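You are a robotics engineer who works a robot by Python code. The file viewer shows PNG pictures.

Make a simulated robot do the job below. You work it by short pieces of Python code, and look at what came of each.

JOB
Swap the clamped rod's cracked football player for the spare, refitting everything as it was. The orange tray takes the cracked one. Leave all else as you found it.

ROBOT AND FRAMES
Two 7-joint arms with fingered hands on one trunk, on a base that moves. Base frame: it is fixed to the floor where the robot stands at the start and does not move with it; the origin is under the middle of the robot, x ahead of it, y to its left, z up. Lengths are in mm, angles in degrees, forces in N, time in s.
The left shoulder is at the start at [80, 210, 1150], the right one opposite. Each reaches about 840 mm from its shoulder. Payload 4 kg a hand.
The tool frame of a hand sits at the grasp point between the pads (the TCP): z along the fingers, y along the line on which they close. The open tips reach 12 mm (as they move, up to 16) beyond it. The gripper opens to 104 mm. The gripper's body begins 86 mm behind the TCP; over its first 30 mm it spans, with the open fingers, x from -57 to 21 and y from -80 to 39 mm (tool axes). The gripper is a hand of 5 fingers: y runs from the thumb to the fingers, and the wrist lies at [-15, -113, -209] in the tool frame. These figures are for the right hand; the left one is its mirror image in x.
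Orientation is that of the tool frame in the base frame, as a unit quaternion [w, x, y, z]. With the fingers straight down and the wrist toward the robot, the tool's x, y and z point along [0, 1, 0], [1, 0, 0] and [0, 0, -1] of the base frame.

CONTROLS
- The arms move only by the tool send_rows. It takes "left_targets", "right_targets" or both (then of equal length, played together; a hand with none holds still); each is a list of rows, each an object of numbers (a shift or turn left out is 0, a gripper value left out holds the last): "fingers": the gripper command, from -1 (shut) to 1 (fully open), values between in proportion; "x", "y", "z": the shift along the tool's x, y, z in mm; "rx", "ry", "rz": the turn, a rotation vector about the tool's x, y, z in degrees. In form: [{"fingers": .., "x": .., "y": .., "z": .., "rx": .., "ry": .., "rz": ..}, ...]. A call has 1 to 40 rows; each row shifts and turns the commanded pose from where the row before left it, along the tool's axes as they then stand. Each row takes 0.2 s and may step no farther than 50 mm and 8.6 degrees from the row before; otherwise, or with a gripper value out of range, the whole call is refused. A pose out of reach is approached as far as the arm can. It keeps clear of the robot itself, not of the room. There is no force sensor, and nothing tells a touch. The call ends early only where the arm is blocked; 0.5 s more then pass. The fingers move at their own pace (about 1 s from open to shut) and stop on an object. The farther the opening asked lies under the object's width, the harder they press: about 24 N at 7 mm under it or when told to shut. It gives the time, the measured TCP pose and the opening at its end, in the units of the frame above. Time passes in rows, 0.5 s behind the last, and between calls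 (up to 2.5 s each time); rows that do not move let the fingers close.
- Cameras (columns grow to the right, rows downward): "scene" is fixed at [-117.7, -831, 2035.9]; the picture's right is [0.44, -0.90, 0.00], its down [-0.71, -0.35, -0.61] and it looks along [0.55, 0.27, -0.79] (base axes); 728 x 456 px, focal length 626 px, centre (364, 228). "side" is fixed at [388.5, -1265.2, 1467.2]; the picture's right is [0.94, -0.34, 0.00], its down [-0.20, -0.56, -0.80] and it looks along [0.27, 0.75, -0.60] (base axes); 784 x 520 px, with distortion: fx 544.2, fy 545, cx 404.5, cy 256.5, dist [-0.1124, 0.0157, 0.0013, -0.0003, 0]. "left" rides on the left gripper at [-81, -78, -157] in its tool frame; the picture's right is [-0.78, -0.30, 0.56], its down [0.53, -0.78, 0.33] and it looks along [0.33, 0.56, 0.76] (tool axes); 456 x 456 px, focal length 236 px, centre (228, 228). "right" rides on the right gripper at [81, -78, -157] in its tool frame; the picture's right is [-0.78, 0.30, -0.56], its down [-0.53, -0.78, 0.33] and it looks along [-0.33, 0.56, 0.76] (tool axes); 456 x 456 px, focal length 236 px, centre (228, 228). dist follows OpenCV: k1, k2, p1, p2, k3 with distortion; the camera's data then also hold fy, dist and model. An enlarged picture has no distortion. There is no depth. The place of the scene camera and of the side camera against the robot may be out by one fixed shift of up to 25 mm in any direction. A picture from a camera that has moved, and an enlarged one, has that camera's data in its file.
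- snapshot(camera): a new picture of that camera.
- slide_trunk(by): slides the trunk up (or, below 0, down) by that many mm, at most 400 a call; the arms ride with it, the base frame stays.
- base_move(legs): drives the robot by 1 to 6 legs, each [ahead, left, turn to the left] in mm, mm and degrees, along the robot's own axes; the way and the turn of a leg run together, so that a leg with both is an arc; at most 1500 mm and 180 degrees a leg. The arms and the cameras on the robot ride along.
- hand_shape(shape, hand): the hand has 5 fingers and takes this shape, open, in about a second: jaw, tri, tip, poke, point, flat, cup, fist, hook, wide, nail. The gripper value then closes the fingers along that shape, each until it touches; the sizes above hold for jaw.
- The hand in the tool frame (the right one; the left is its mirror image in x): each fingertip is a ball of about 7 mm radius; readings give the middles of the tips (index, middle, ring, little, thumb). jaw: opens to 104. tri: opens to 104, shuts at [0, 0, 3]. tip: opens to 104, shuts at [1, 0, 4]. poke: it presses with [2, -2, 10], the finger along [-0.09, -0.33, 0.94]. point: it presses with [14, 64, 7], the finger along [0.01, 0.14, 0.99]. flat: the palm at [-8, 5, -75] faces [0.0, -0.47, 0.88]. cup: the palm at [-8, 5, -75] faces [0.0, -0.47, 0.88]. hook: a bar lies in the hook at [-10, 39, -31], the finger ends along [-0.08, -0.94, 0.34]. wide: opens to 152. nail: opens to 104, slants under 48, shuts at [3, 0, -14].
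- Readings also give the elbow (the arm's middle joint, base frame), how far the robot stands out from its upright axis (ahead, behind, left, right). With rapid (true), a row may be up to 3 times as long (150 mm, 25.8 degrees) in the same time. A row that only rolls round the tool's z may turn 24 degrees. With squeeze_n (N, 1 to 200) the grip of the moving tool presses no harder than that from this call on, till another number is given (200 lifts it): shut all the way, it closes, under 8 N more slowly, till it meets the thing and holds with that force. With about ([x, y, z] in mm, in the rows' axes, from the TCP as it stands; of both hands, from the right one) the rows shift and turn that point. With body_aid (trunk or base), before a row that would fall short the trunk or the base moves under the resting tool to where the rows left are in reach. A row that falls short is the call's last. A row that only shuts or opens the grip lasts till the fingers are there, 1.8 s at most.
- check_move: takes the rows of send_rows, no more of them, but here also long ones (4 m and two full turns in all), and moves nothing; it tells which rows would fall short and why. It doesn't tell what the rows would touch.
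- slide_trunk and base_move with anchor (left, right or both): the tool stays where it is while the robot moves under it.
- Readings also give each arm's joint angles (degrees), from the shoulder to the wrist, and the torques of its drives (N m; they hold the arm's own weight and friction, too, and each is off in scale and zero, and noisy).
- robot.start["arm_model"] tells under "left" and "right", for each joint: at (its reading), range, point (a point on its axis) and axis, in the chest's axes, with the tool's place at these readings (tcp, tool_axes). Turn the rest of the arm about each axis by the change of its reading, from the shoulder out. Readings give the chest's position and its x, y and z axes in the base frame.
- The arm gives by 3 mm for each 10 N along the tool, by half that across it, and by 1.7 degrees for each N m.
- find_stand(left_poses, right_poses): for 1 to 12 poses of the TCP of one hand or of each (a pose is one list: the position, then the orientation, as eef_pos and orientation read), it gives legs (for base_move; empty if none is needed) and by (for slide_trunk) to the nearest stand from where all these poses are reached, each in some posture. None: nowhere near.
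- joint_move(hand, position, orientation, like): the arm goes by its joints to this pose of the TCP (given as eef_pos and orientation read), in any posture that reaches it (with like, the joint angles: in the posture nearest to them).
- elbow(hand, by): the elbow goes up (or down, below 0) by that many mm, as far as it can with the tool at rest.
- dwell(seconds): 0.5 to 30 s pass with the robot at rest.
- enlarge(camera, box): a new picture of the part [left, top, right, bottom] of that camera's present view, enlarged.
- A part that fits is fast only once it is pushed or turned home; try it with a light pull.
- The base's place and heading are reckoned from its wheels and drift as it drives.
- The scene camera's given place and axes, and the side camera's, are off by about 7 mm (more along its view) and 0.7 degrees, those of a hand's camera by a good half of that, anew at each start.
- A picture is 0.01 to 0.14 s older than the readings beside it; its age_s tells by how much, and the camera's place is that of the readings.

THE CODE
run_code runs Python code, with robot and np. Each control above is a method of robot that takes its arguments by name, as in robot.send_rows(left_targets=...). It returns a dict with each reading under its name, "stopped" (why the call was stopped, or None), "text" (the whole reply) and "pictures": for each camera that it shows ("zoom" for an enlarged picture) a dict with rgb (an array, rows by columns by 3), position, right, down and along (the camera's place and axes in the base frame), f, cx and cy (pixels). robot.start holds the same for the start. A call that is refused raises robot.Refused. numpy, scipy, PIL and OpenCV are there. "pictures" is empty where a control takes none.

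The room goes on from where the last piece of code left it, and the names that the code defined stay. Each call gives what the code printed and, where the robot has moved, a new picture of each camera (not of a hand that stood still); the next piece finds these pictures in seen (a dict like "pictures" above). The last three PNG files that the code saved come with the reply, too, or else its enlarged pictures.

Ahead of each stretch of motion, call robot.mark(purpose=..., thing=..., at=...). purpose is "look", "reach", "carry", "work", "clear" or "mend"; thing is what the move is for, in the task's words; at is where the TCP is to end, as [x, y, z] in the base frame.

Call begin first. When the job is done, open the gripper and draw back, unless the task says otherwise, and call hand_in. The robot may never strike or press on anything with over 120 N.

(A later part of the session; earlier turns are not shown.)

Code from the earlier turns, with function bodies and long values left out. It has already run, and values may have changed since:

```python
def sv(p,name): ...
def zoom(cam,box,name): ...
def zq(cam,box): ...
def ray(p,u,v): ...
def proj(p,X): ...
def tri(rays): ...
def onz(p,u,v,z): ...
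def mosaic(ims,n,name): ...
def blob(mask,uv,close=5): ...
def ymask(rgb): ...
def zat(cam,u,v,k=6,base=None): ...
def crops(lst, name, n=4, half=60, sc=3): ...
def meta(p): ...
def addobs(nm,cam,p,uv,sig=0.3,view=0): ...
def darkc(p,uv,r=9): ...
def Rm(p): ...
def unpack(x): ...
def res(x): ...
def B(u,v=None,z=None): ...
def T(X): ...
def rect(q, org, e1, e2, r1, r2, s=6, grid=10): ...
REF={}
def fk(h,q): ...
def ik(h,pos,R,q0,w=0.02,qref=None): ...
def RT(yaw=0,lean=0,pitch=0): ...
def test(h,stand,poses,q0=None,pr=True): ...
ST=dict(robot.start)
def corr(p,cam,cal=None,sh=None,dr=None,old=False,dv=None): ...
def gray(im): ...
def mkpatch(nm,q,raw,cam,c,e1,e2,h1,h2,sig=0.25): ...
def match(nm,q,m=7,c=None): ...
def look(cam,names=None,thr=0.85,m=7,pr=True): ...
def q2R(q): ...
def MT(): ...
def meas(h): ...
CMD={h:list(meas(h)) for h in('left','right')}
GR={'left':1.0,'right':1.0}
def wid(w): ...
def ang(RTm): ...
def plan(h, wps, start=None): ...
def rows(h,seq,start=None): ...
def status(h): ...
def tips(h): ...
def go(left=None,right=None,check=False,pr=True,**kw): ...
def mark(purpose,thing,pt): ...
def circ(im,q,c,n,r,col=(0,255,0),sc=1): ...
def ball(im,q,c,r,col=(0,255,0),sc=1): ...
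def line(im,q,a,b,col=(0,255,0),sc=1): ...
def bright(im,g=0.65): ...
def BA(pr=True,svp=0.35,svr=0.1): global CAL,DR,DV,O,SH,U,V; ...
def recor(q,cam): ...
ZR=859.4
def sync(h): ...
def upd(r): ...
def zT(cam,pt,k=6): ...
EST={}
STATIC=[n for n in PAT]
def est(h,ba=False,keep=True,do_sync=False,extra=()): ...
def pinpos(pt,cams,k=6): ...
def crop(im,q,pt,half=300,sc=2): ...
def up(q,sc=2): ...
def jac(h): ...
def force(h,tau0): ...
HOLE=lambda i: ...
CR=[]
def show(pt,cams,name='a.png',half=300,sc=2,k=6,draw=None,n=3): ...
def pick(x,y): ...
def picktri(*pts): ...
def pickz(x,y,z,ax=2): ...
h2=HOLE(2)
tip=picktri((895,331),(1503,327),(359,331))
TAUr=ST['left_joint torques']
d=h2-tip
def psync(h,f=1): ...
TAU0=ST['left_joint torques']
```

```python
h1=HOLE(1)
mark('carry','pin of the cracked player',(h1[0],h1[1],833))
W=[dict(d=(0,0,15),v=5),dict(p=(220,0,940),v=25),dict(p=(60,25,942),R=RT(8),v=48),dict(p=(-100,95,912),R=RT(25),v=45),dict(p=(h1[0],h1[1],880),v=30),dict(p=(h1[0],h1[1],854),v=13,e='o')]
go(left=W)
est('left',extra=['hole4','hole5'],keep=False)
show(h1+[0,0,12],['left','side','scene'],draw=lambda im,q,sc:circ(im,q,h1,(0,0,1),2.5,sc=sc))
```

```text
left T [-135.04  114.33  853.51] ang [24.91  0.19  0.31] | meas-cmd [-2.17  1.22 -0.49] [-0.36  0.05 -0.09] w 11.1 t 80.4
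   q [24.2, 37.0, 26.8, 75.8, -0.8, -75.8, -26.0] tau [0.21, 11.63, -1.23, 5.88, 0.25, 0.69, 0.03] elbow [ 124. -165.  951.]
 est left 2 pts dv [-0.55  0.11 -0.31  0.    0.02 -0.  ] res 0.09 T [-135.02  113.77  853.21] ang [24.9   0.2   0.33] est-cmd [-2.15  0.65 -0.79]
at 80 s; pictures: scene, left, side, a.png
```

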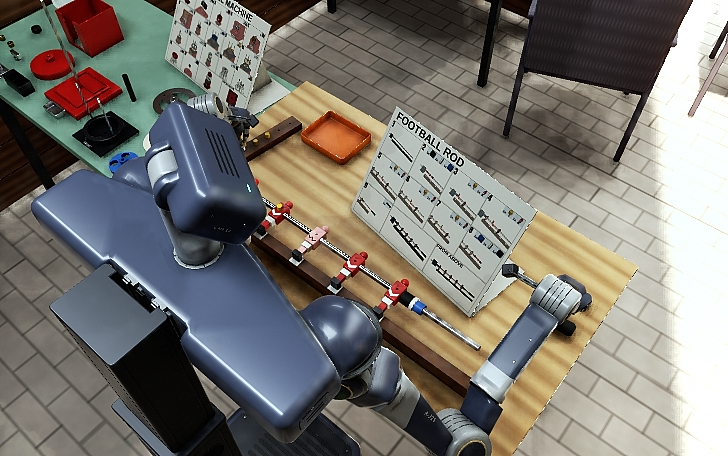

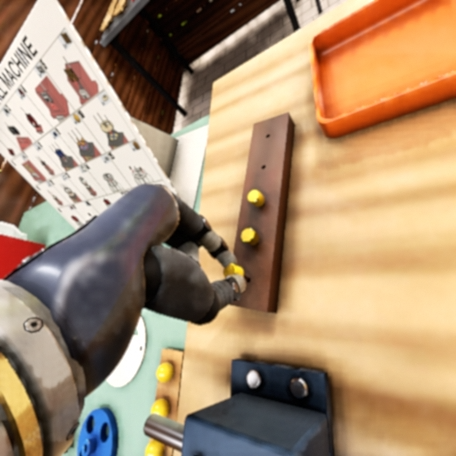

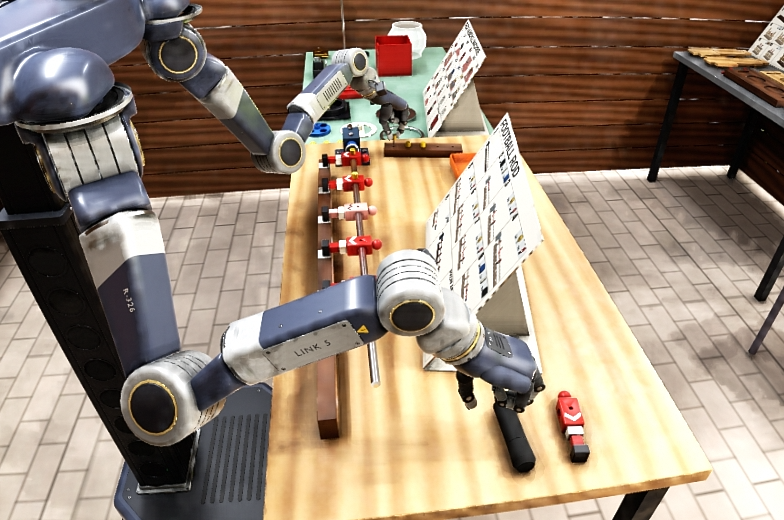

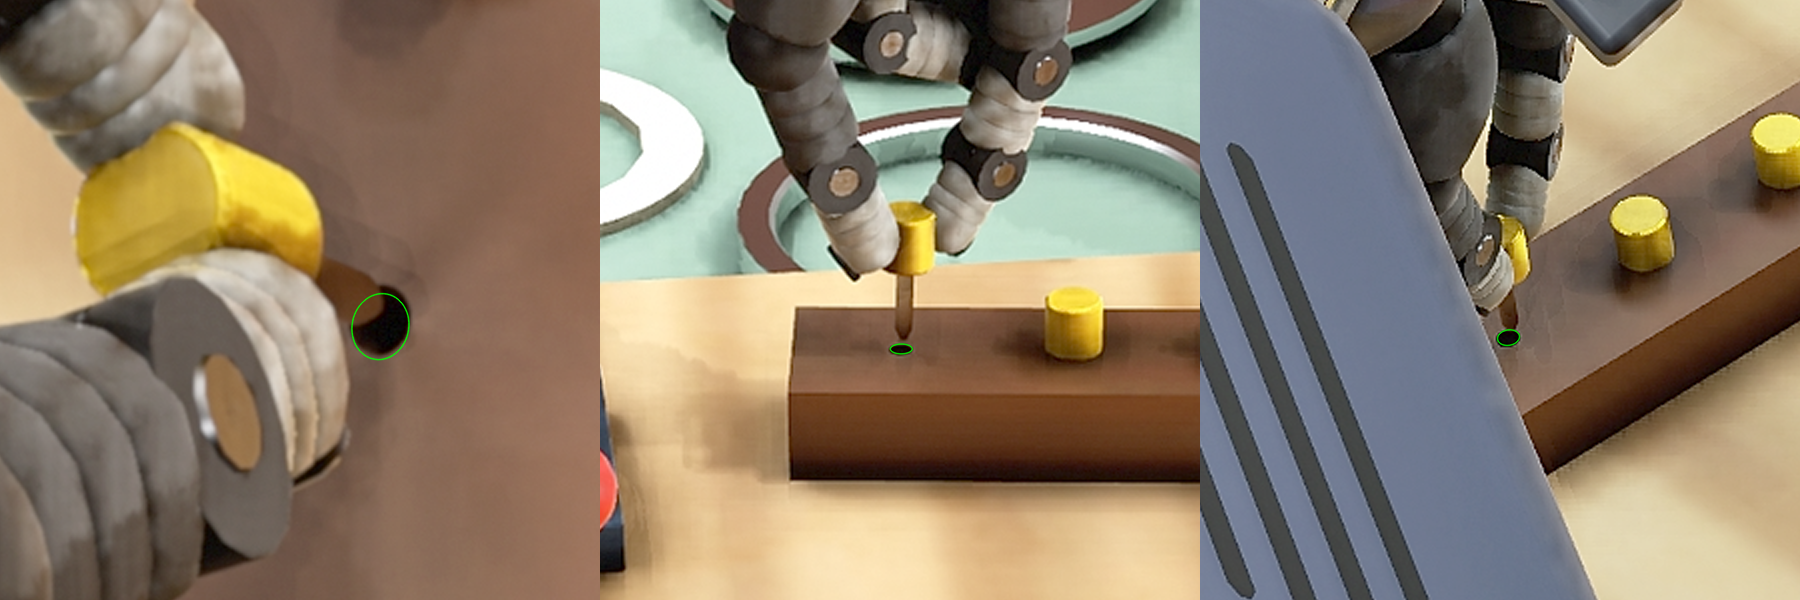

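```python
tip=picktri((904,339),(1511,328)); print(h1)
psync('left'); TAUr=ST['left_joint torques']; d=h1-tip
go(left=[dict(d=(d[0],d[1],-1.5),n=1),dict(d=(0,0,-9),v=3)],squeeze_n=12)
print(force('left',TAUr))
show(h1+[0,0,12],['left','side','scene'],draw=lambda im,q,sc:circ(im,q,h1,(0,0,1),2.5,sc=sc))
```

```text
tri [-132.17  113.78  824.42] [0.12 0.12]
[-132.87  113.12  821.55]
left T [-136.23  114.16  847.51] ang [24.91  0.41  0.04] | meas-cmd [-0.5   1.06  4.8 ] [-0.21  0.36 -0.09] w 12.4 t 81.7
   q [24.4, 36.5, 26.9, 75.3, -0.3, -74.4, -26.4] tau [0.54, 7.97, -0.52, 2.78, -0.16, 0.07, -0.04] elbow [ 122. -168.  946.]
[-0.64  0.6  -7.97]
at 82 s; pictures: scene, left, side, a.png
```

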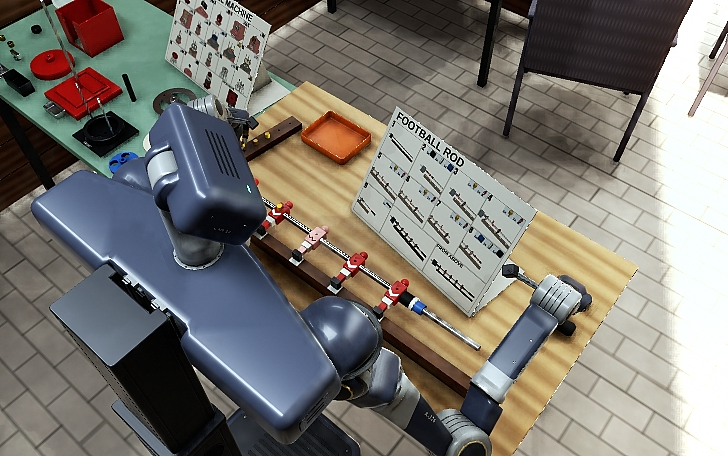

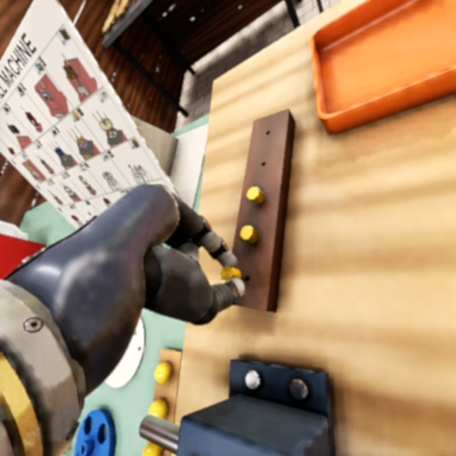

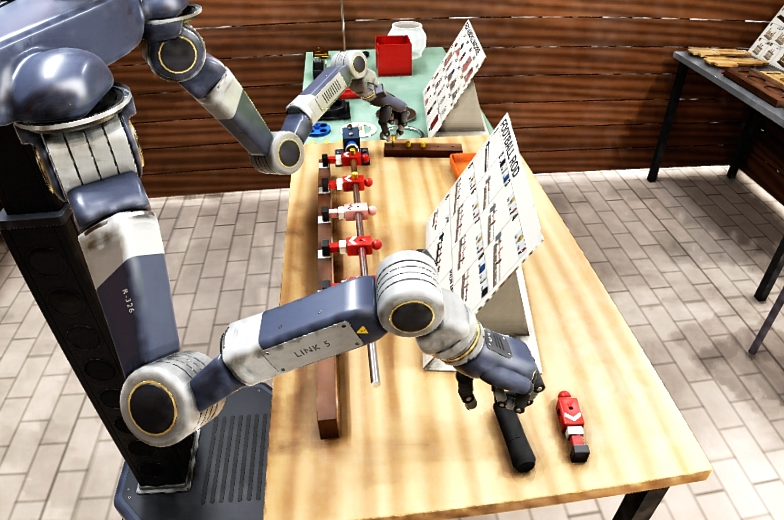

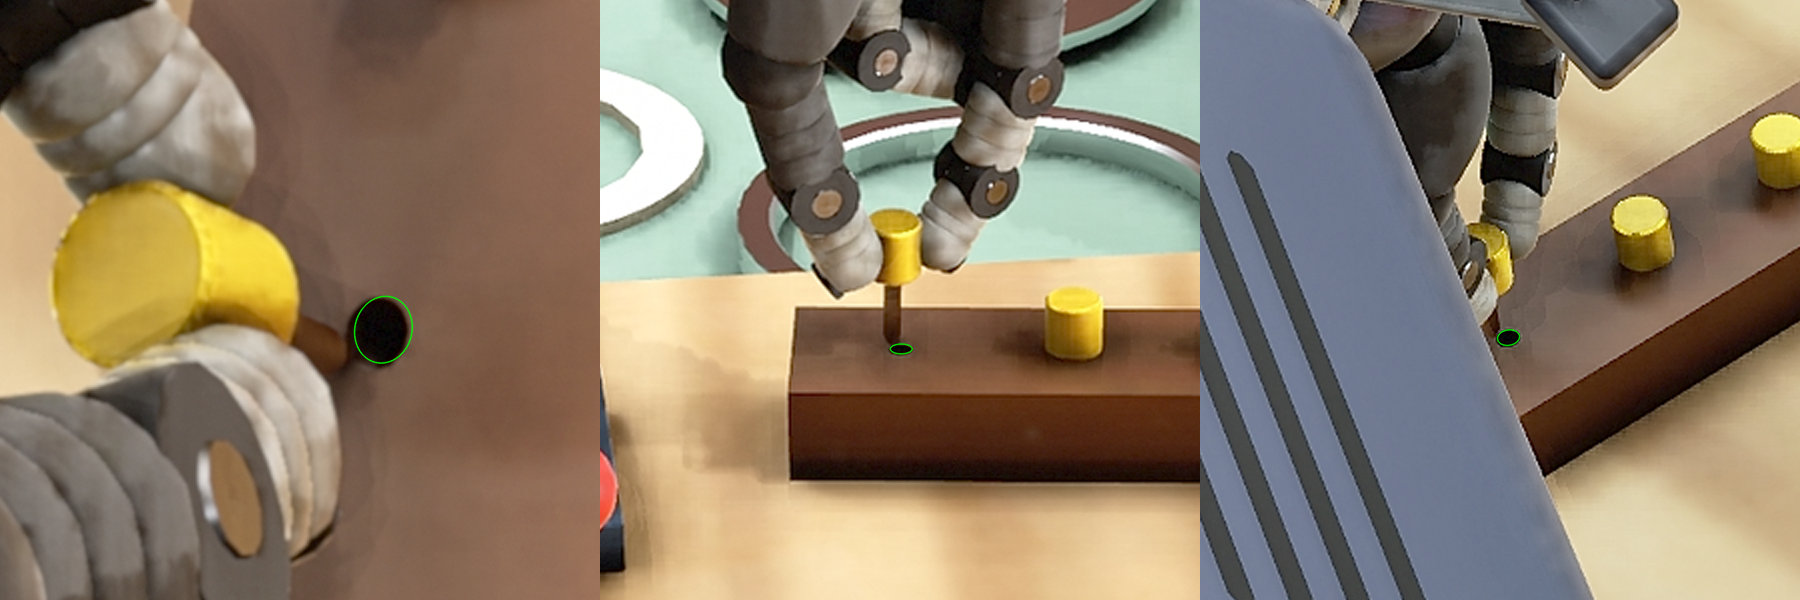

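```python
mark('mend','pin of the cracked player',(h1[0],h1[1],833))
go(left=[dict(d=(0,0,7.5),n=2),dict(d=(1.5,1.5,0),n=1)])
print(force('left',TAUr))
est('left',extra=['hole4','hole5'],keep=False)
show(h1+[0,0,12],['left','side','scene'],draw=lambda im,q,sc:circ(im,q,h1,(0,0,1),2.5,sc=sc))
```

```text
left T [-133.25  114.13  851.51] ang [24.91  0.37  0.45] | meas-cmd [ 0.98 -0.47  1.3 ] [-0.56  0.15 -0.09] w 12.0 t 83.3
   q [24.2, 36.8, 26.7, 75.7, -0.7, -75.4, -25.9] tau [-0.03, 11.46, -1.45, 5.74, 0.24, 0.61, 0.03] elbow [ 121. -165.  948.]
[ 0.34  0.03 -0.27]
 est left 2 pts dv [ 0.09  0.31  0.14  0.01 -0.01  0.02] res 0.02 T [-133.56  114.15  851.65] ang [24.93  0.38  0.44] est-cmd [ 0.67 -0.46  1.44]
at 83 s; pictures: scene, side, a.png
```

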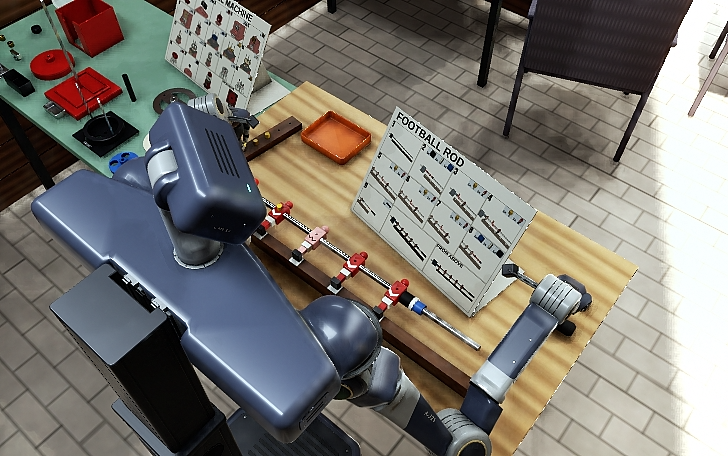

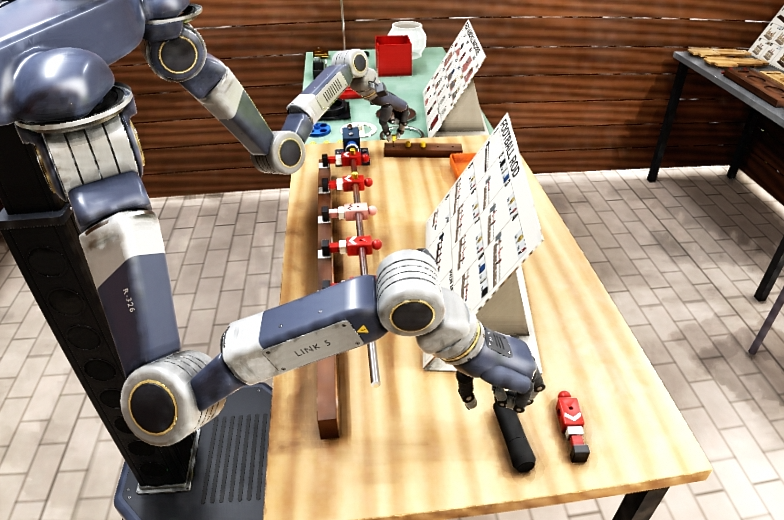

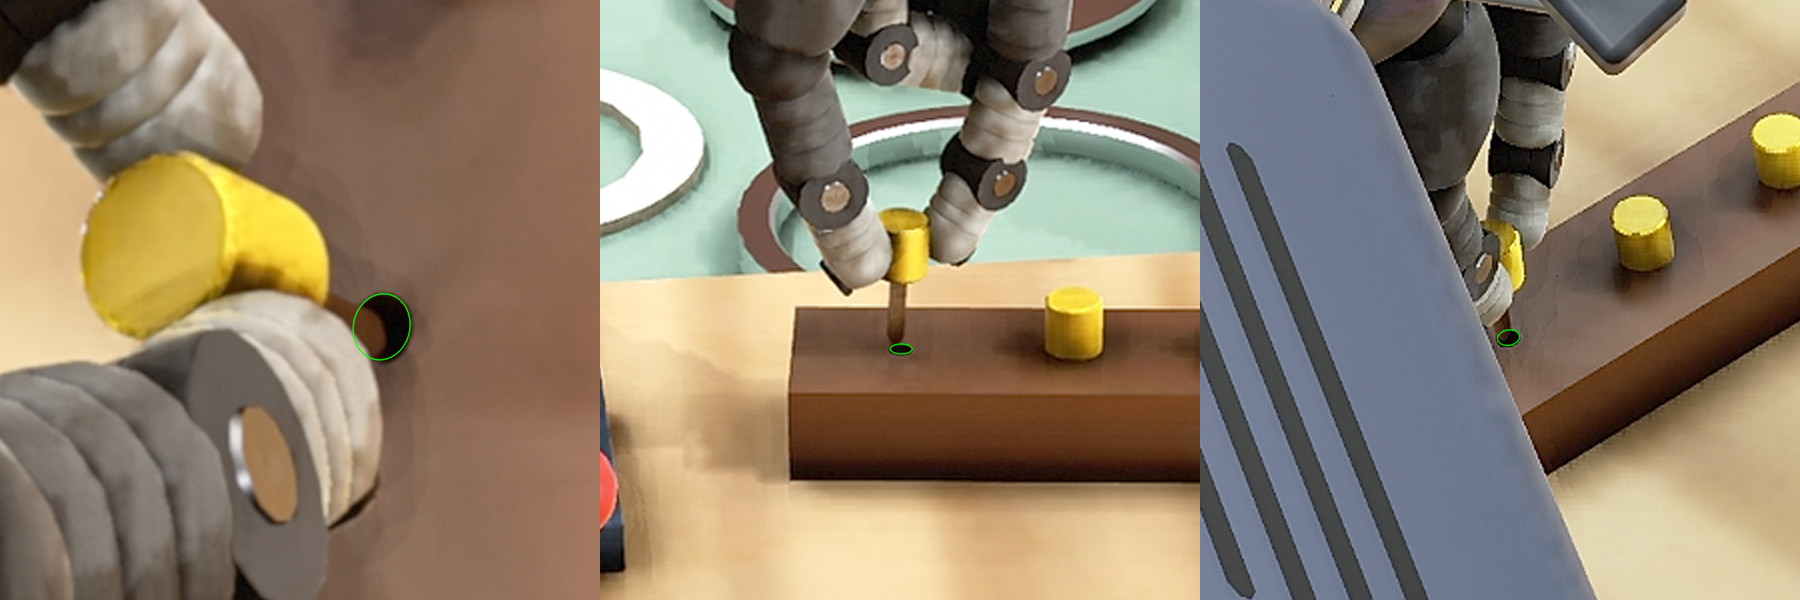

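```python
tip=picktri((896,346),(1504,338),(378,341)); d=h1-tip; print(d)
mark('carry','pin of the cracked player',(h1[0],h1[1],833))
go(left=[dict(d=(d[0],d[1],0),n=1),dict(n=1),dict(d=(0,0,-7),v=2.5)])
F=force('left',TAUr); print(F)
if abs(F[2])<3.5:
    go(left=[dict(d=(0,-0.4,-10),v=3.5)]); print(force('left',TAUr))
show(h1+[0,0,12],['left','side','scene'],draw=lambda im,q,sc:circ(im,q,h1,(0,0,1),2.5,sc=sc))
```

```text
tri [-132.75  111.88  822.41] [0.02 0.1  0.09]
[-0.13  1.24 -0.86]
left T [-132.71  114.46  844.01] ang [24.91  0.37  0.45] | meas-cmd [ 1.64 -1.38  0.8 ] [-0.56  0.15 -0.09] w 12.0 t 84.6
   q [24.1, 36.4, 26.8, 74.7, -0.6, -74.1, -25.9] tau [0.62, 12.23, -1.08, 5.52, 0.27, 0.74, 0.0] elbow [ 120. -164.  948.]
[-0.49  0.09  0.13]
left T [-133.22  115.37  834.41] ang [25.    0.37  0.45] | meas-cmd [ 1.13 -0.07  1.2 ] [-0.57  0.15 -0.  ] w 12.0 t 85.5
   q [24.1, 35.6, 26.9, 74.0, -0.2, -72.6, -26.1] tau [-0.1, 11.88, -1.27, 5.6, 0.41, 0.75, 0.04] elbow [ 125. -167.  946.]
[ 0.04  0.92 -0.38]
at 86 s; pictures: scene, left, side, a.png
```

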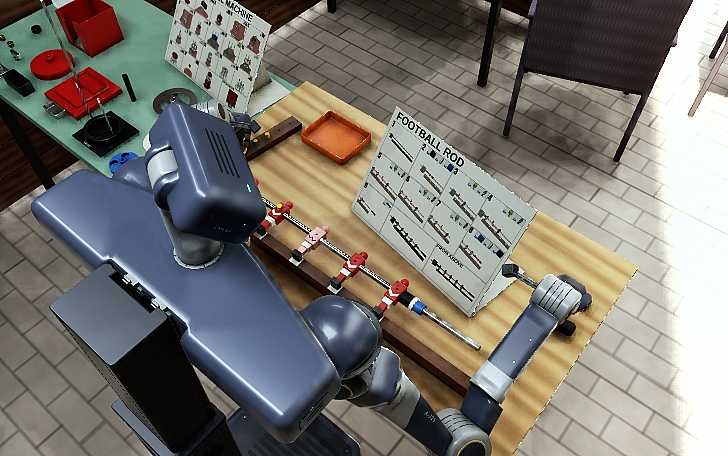

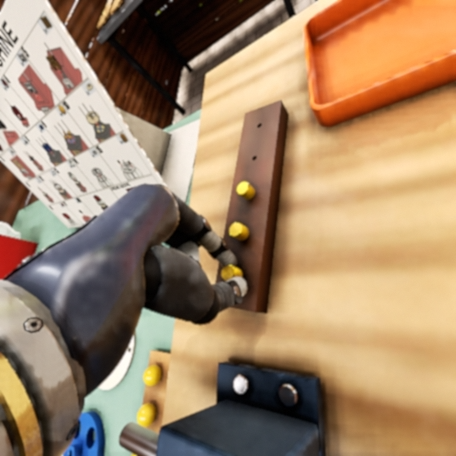

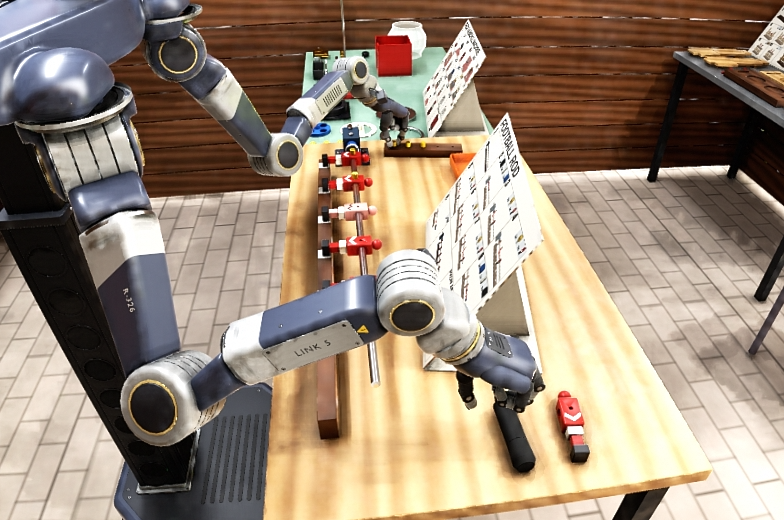

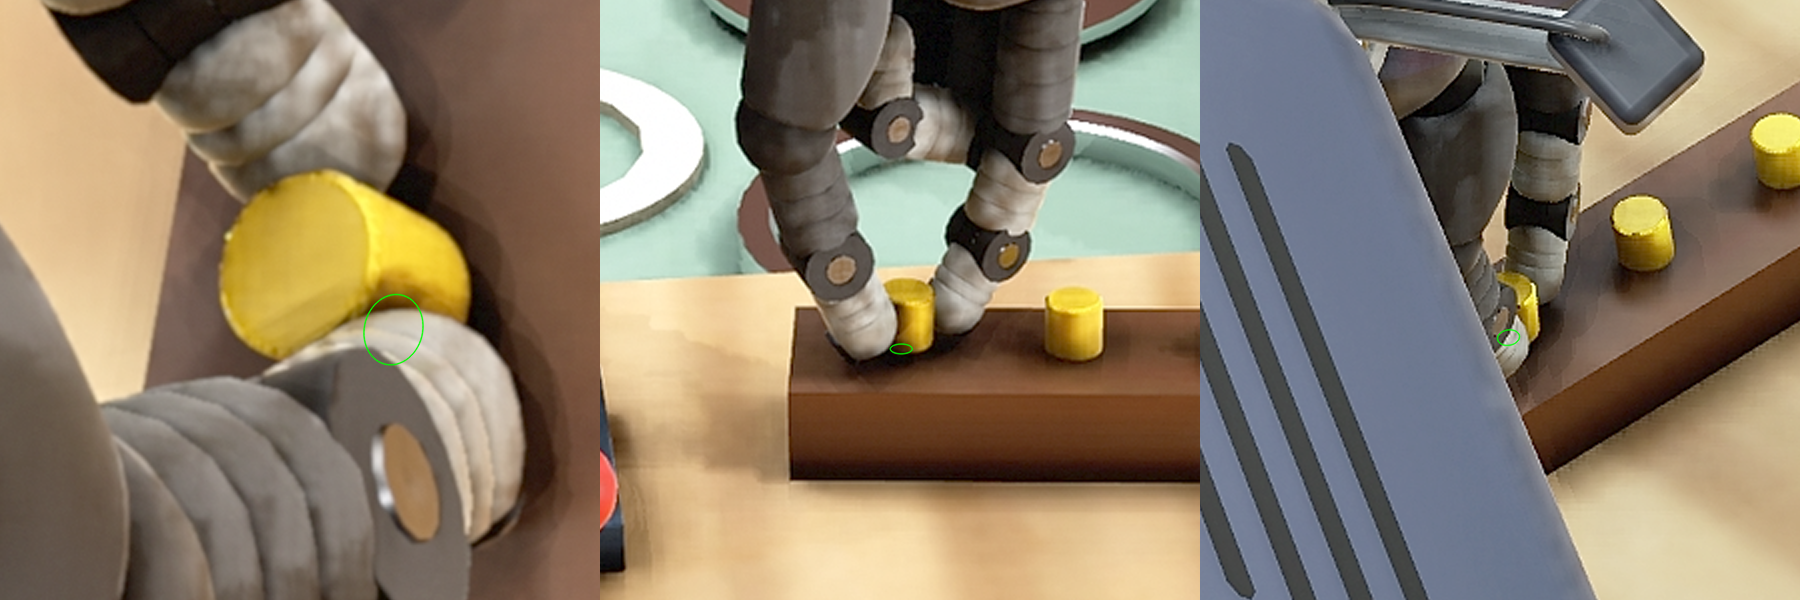

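```python
mark('clear','pin of the cracked player',(h1[0]+20,h1[1],900))
go(left=[dict(w=10,n=1),dict(w=21,n=3),dict(d=(0,0,30),v=15),dict(d=(20,0,35),v=25)])
mark('reach','blue sleeve',(544,0,863))
upd(robot.hand_shape(shape='tip',hand='right')); GR['right']=1.0
est('right'); CMD['right']=list(EST['right'])
W=[dict(p=(700,30,915),R=RT(),w=60,v=40,e='i'),dict(p=(570,0,912),w=46,v=45),dict(p=(544.5,0,890),v=18,e='o')]
go(right=W,check=True)
```

```text
left T [-111.66  115.31  899.31] ang [25.    0.27  0.22] | meas-cmd [ 2.69 -0.13  1.1 ] [-0.31  0.15 -0.  ] w 23.2 t 88.0
   q [22.1, 38.9, 25.1, 82.5, -2.8, -83.6, -22.5] tau [0.74, 12.26, -1.28, 4.88, 0.23, 0.62, -0.03] elbow [ 124. -156.  955.]
 est right 2 pts dv [-1.62 -0.58 -0.3  -0.04  0.05 -0.05] res 0.07 T [773.81 147.05 900.65] ang [ 0.02 -0.12 -0.04] est-cmd [-1.34 -2.95  0.89]
10 rows every row is in reach
right fingertips at the last pose, as now bent (base frame): [[622.0, -647.0, 889.0], [559.0, -643.0, 934.0], [553.0, -658.0, 946.0], [549.0, -668.0, 953.0], [509.0, -622.0, 889.0]]
at 89 s; pictures: scene, right, left, side, 644_zoom.png, 645_zoom.png
```

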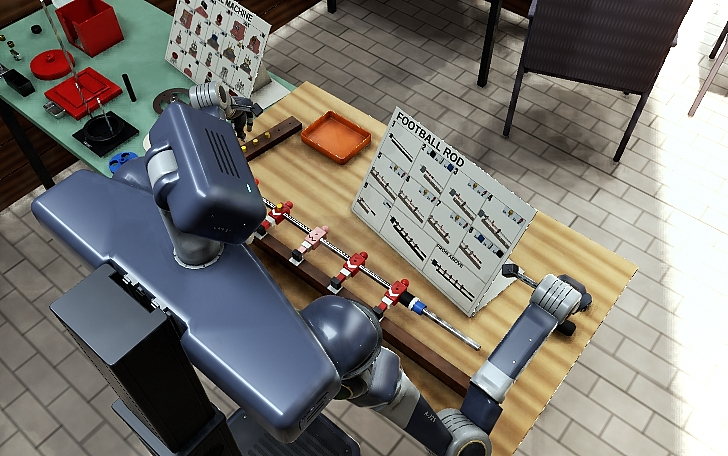

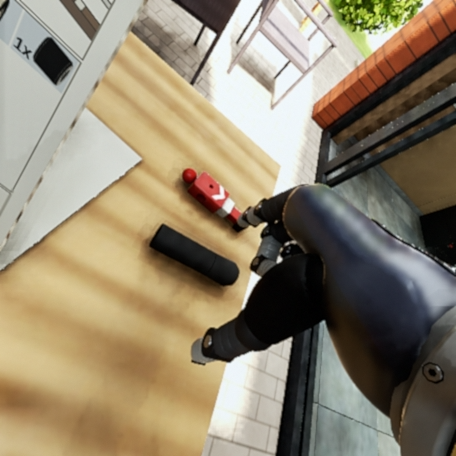

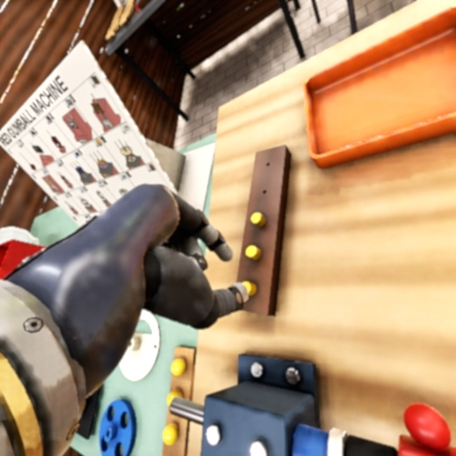

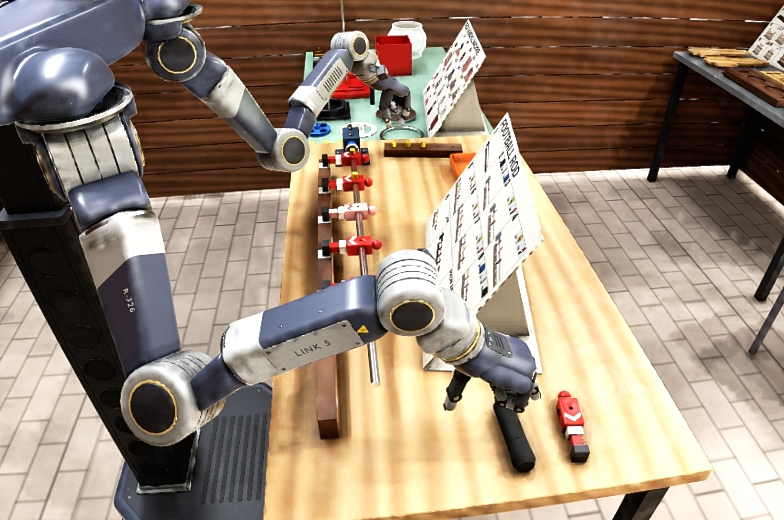

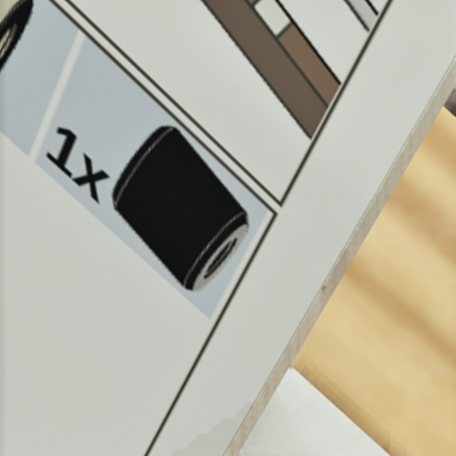

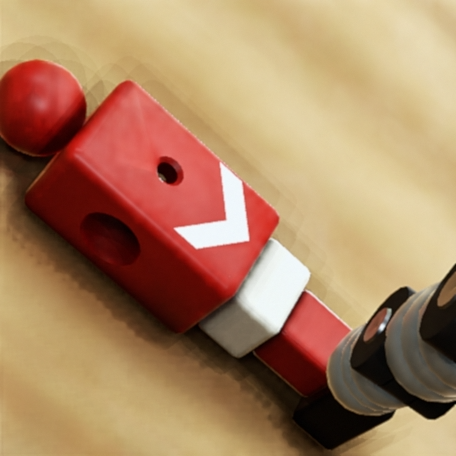

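```python
go(right=W)
est('right',ba=True); print(ST['right_fingertips'])
def rings(im,q,sc,L=((531.5,13),(555,13))):
    for u,r in L: circ(im,q,(u,0.1,ZR),(1,0,0),r,sc=sc)
show((535,0,865),['right'],k=3.5,half=400,draw=lambda im,q,sc:rings(im,q,sc,((496.3,14.3),(520.5,14.3),(523,15.5),(530.5,15.5),(555,12.7))))
```

```text
right T [545.79   0.65 891.11] ang [ 0.07 -0.07 -0.09] | meas-cmd [1.29 0.65 1.11] [ 0.09 -0.07  0.07] w 44.3 t 91.9
   q [65.4, 6.9, -79.8, 127.0, -3.0, -92.3, 15.2] tau [0.51, 0.0, 0.94, 8.19, -0.15, 0.65, -0.31] elbow [ 637. -326.  899.]
chi2 67.1 dof 299 max 2.4 spacing 120.01 O [ 686.61 -103.03    1.23] ang -12.96 DR [-0.97 -1.24 -0.18] sd pin5 [0.55 0.6  0.72]
  left [-0.    0.5  -4.8   0.37  0.09 -0.05] [0.62 0.66 0.68 0.07 0.07 0.06]
  right [-1.91 -1.42  2.05 -0.1  -0.02 -0.14] [0.62 0.57 0.7  0.08 0.07 0.07]
  last views {('right', 29): array([-1.34, -0.34, -0.21, -0.03,  0.04, -0.03]), ('right', 30): array([ 0.35, -0.36, -0.32,  0.01,  0.03, -0.01])}
 est right 8 pts dv [ 0.35 -0.36 -0.32  0.01  0.03 -0.01] res 0.08 T [546.2    1.04 890.86] ang [ 0.04 -0.07 -0.06] est-cmd [1.56 1.06 0.81]
[[-0.3, 30.4, 3.7], [-8.7, -4.1, -46.5], [-24.9, -6.6, -54.1], [-36.1, -7.8, -62.0], [-0.4, -31.4, 3.6]]
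at 92 s; pictures: scene, right, side
```

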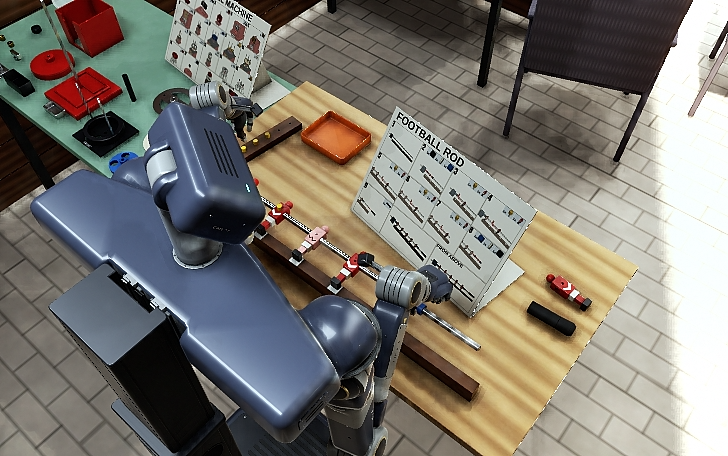

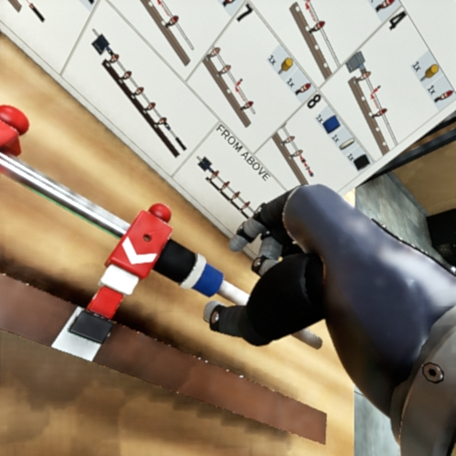

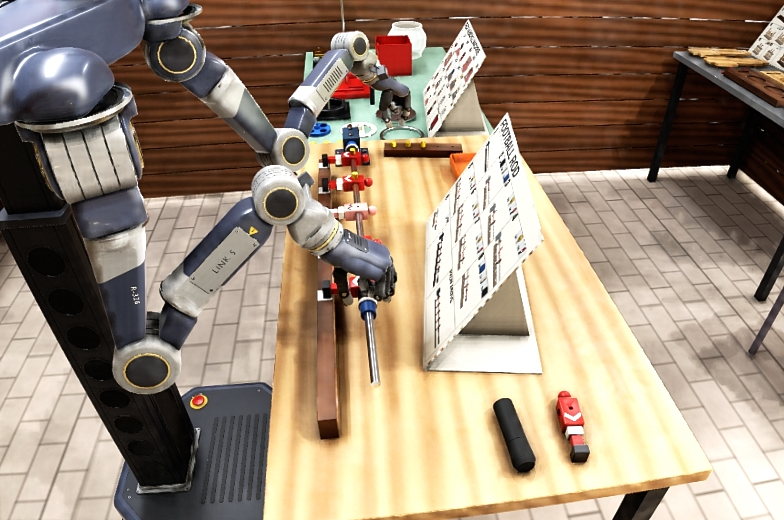

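```python
show((525,0,862),['right'],name='b.png',k=5,half=450,n=1,draw=lambda im,q,sc:rings(im,q,sc,((496.3,14.3),(520.5,14.3),(523,15.5),(530.5,15.5),(555,12.7))))
REF['rings_right']=CR[0][0]
```

```text
at 92 s; pictures: b.png
```

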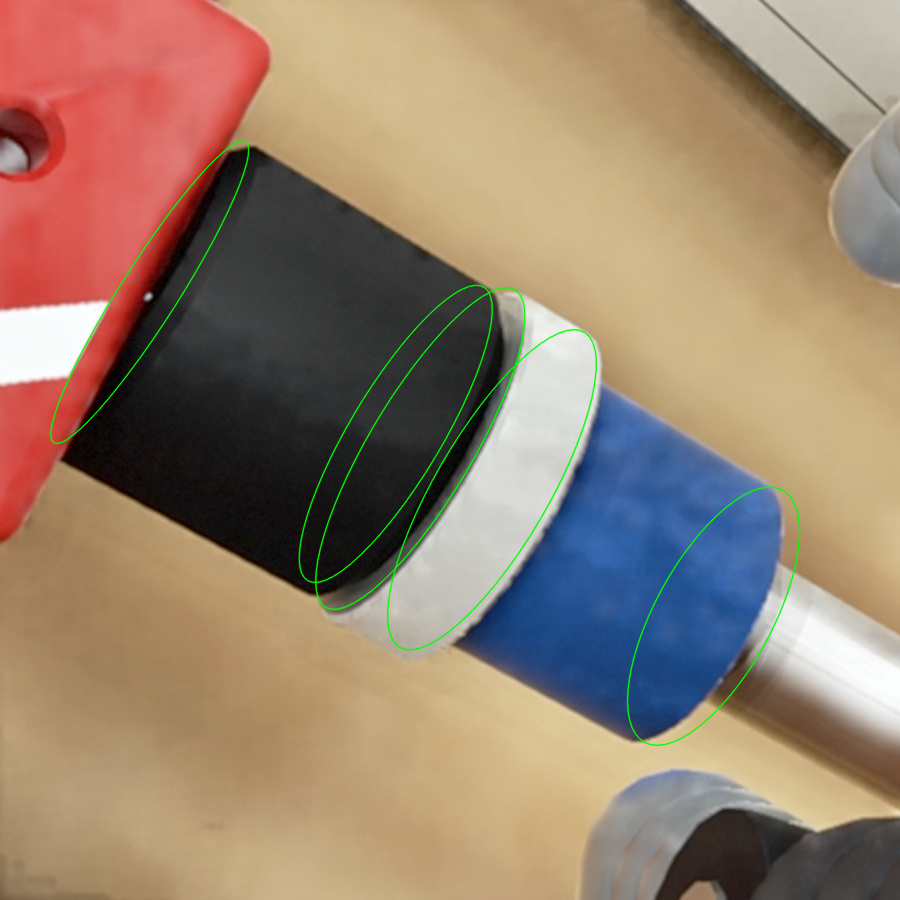

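```python
psync('right',0.7)
go(right=[dict(p=(542.6,0.1,868),w=38,n=2),dict(p=(542.6,0.1,862),w=32,n=2),dict(w=0,n=1),dict(n=3)],squeeze_n=12)
est('right',keep=False); print(ST['right_fingertips']); TAU0=ST['right_joint torques']
mark('work','blue sleeve',(728,0,862.6))
go(right=[dict(d=(15,0,0.5),v=5)])
est('right',keep=False); print(force('right',TAU0))
show((548,0,862),['right','side'],name='b.png',k=5,half=400,n=2,draw=lambda im,q,sc:rings(im,q,sc,((546,12.7),(568.5,12.7))))
```

```text
right T [540.83   0.48 862.67] ang [ 0.05 -0.07 -0.09] | meas-cmd [-1.77  0.38  0.67] [ 0.09 -0.07  0.07] w 20.3 t 94.7
   q [68.4, -14.1, -72.8, 124.1, -12.9, -81.9, -3.5] tau [0.48, -2.5, -0.47, 8.71, 0.09, 0.63, -0.28] elbow [ 535. -365.  912.]
 est right 9 pts dv [ 0.98  0.17 -0.13 -0.01  0.05  0.07] res 0.05 T [540.48   1.41 862.56] ang [ 0.11 -0.09 -0.04] est-cmd [-2.12  1.31  0.56]
[[0.7, 15.8, 3.7], [-8.1, -3.6, -54.6], [-24.6, -6.8, -63.2], [-36.2, -8.3, -68.4], [-0.2, -17.8, 2.5]]
right T [555.97   0.68 860.27] ang [ 0.05 -0.07 -0.09] | meas-cmd [-1.63  0.58 -2.23] [ 0.09 -0.07  0.07] w 20.4 t 95.8
   q [68.9, -13.4, -69.7, 124.5, -10.0, -82.0, -6.3] tau [0.61, -2.08, -0.08, 9.15, 0.12, 0.62, -0.25] elbow [ 534. -366.  907.]
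 est right 9 pts dv [ 0.33 -0.49  1.14 -0.06 -0.04  0.  ] res 0.03 T [556.39   1.13 861.4 ] ang [ 0.05 -0.12 -0.14] est-cmd [-1.21  1.03 -1.1 ]
[ 0.34 -0.52  1.16]
at 96 s; pictures: scene, right, side, b.png
```

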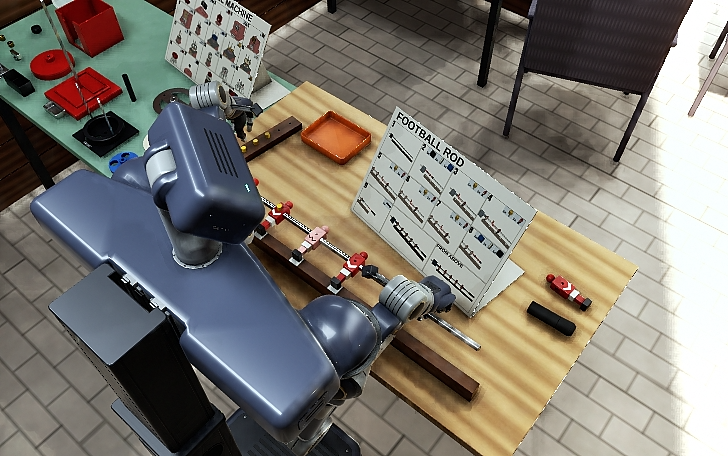

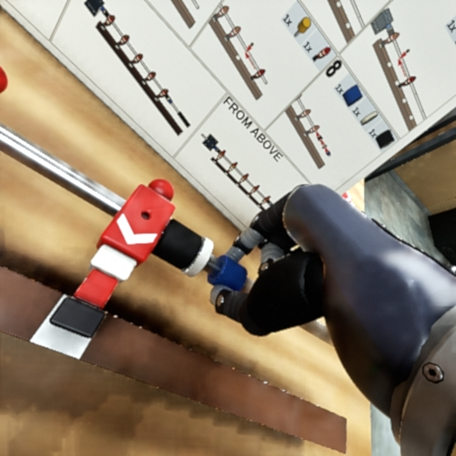

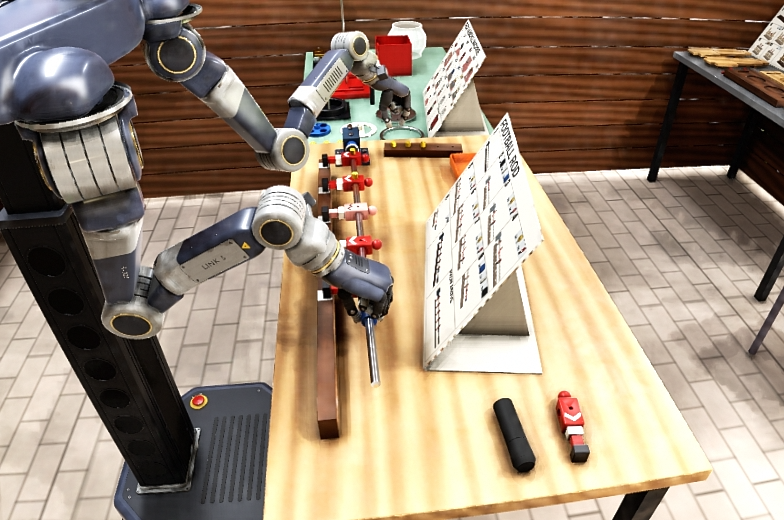

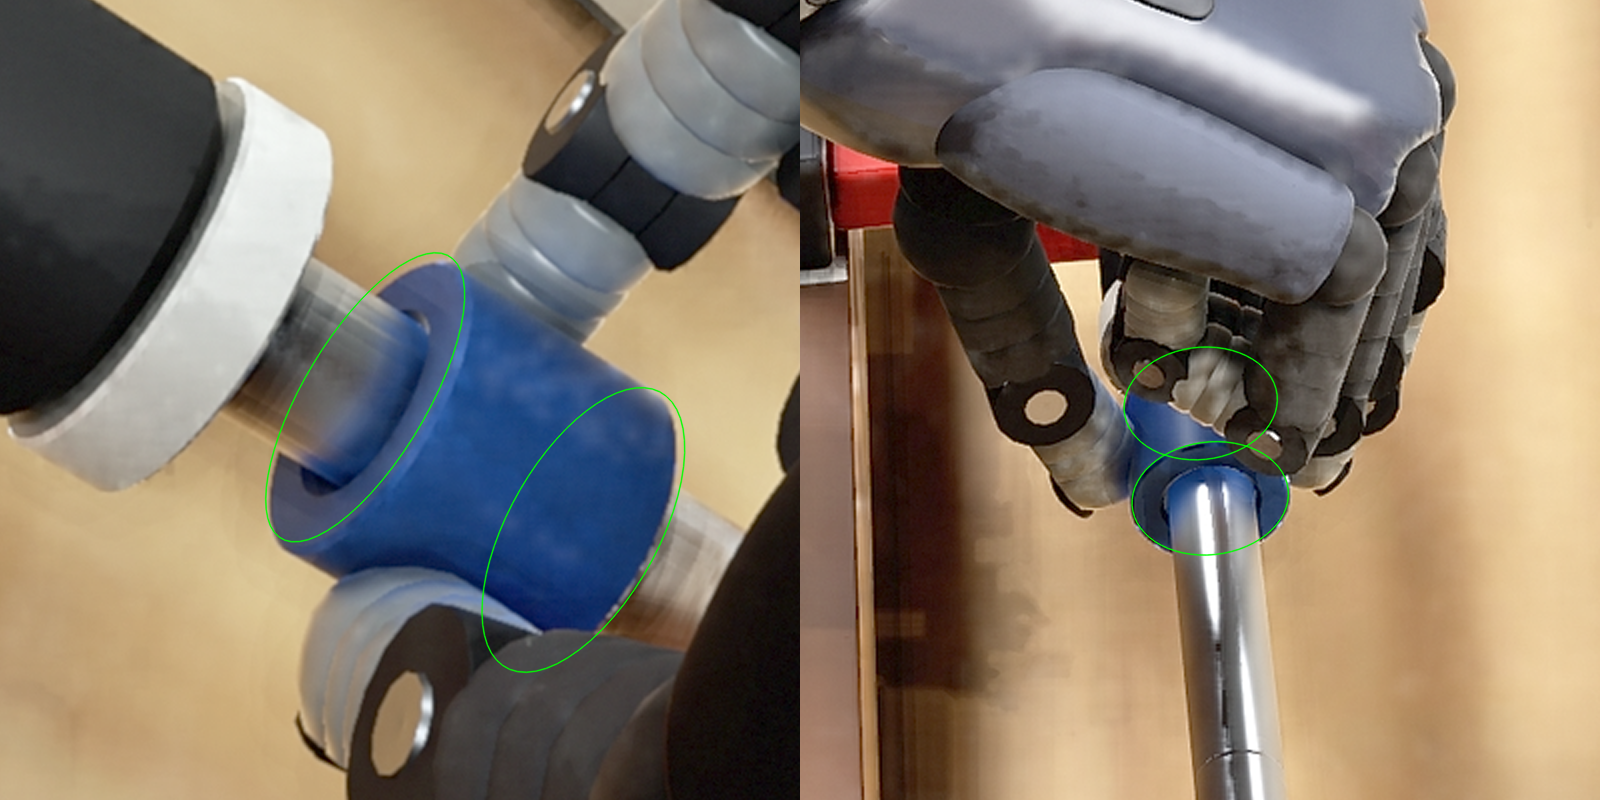

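```python
psync('right',0.6)
go(right=[dict(p=(700,0.6,862.6),v=22,e='i'),dict(p=(732,0.6,862.6),v=16)],pr=False)
mark('carry','blue sleeve',(815,95,815.5))
go(right=[dict(p=(790,60,862),v=35),dict(p=(815,95,840),v=25),dict(p=(815,95,821),v=10),dict(p=(815,95,816),v=2.5)])
est('right',keep=False)
show((815,95,815),['right','side'],name='b.png',k=5,half=400,n=2,draw=lambda im,q,sc:[circ(im,q,(u,95,812.7),(1,0,0),12.7,sc=sc) for u in(804.7,827.2)])
```

```text
right T [814.82  95.44 815.67] ang [ 0.05 -0.07 -0.09] | meas-cmd [-0.18  0.44 -0.33] [ 0.09 -0.07  0.07] w 20.4 t 101.2
   q [70.4, 29.7, -47.9, 84.8, 35.6, -69.8, -21.5] tau [-0.04, 8.0, 2.13, 9.68, 0.24, 0.55, -0.26] elbow [ 735. -290.  933.]
 est right 1 pts dv [-0.05  0.43 -0.35  0.    0.03  0.04] res 0.04 T [814.43  95.3  815.33] ang [ 0.08 -0.08 -0.06] est-cmd [-0.57  0.3  -0.67]
at 101 s; pictures: scene, right, side, b.png
```

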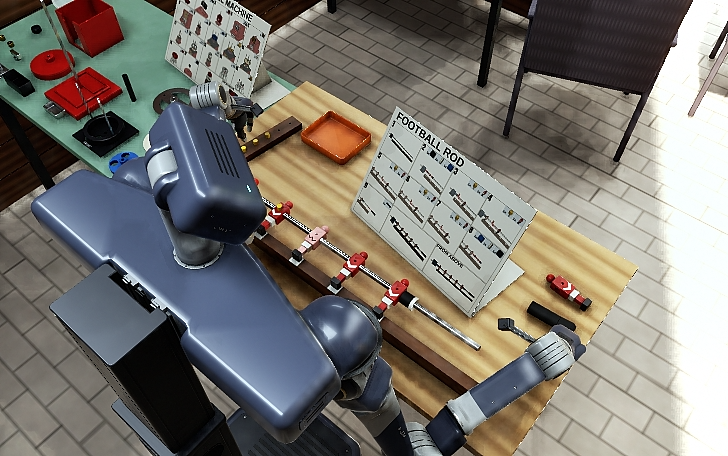

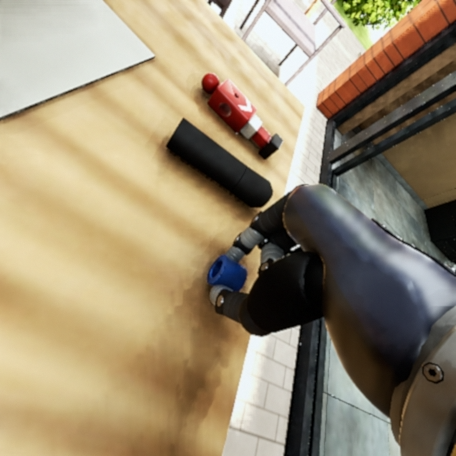

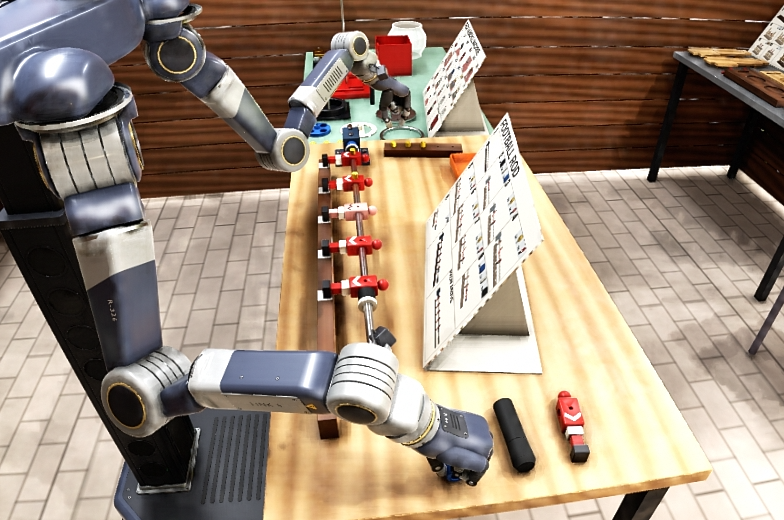

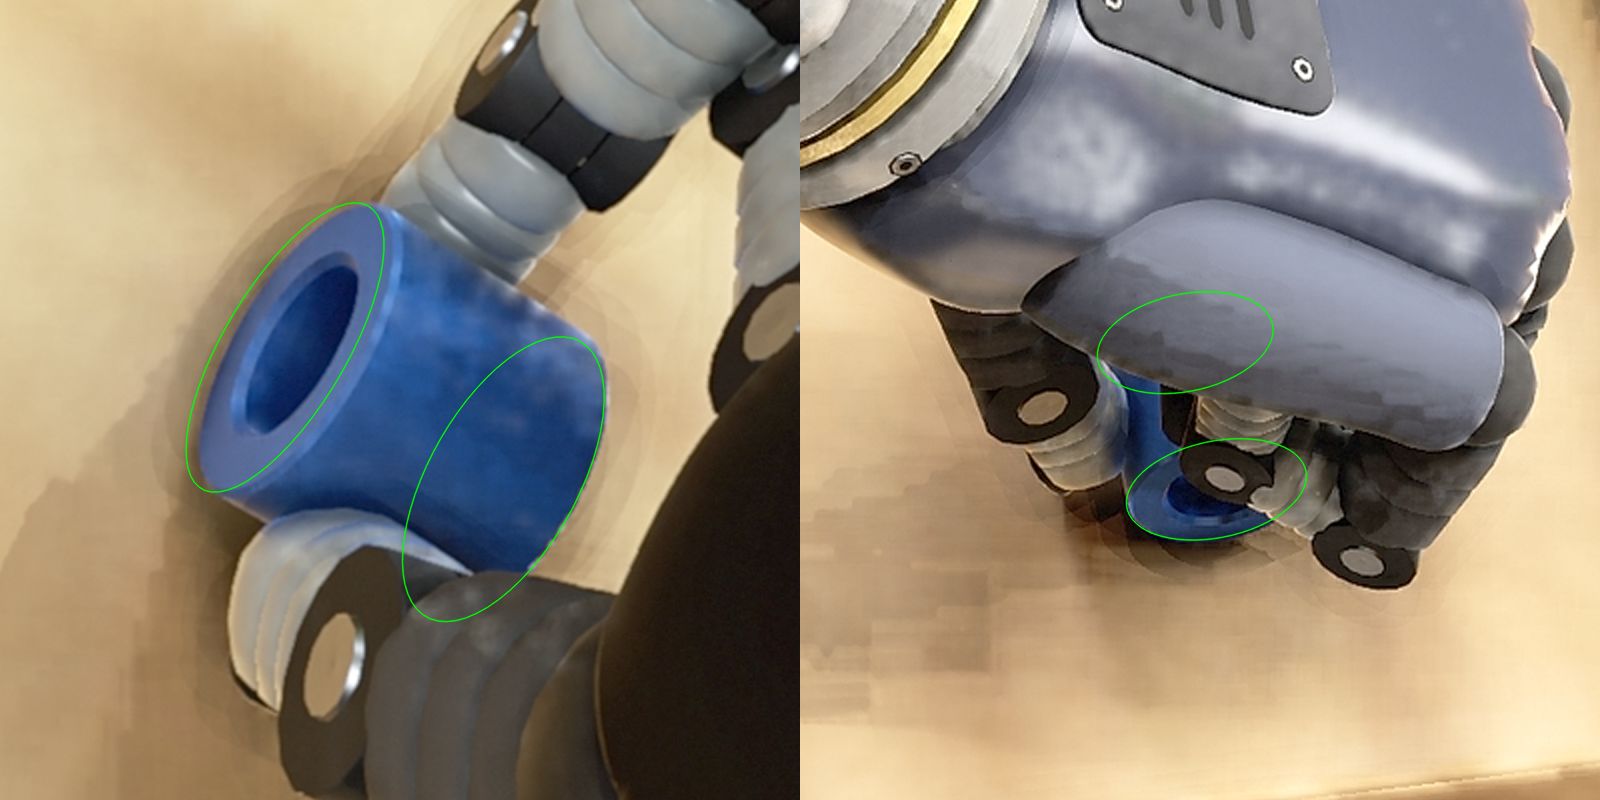

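```python
mark('clear','blue sleeve',(815,95,850))
go(right=[dict(d=(0,0,-0.4),w=16,n=1),dict(w=27,n=4),dict(w=36,n=3)])
est('right',keep=False)
show((815,95,815),['right','side'],name='b.png',k=5,half=400,n=2,draw=lambda im,q,sc:[circ(im,q,(u,95,812.7),(1,0,0),12.7,sc=sc) for u in(804.7,827.2)])
```

```text
right T [814.7   95.52 815.77] ang [ 0.05 -0.07 -0.09] | meas-cmd [-0.3   0.52  0.17] [ 0.09 -0.07  0.07] w 35.6 t 103.9
   q [70.4, 29.8, -47.9, 84.8, 35.6, -69.8, -21.5] tau [0.4, 8.03, 1.96, 9.54, 0.29, 0.6, -0.26] elbow [ 735. -290.  933.]
 est right 1 pts dv [-0.07  0.51 -0.43  0.    0.04  0.04] res 0.05 T [814.23  95.34 815.36] ang [ 0.09 -0.08 -0.05] est-cmd [-0.77  0.34 -0.24]
at 104 s; pictures: scene, right, side, b.png
```

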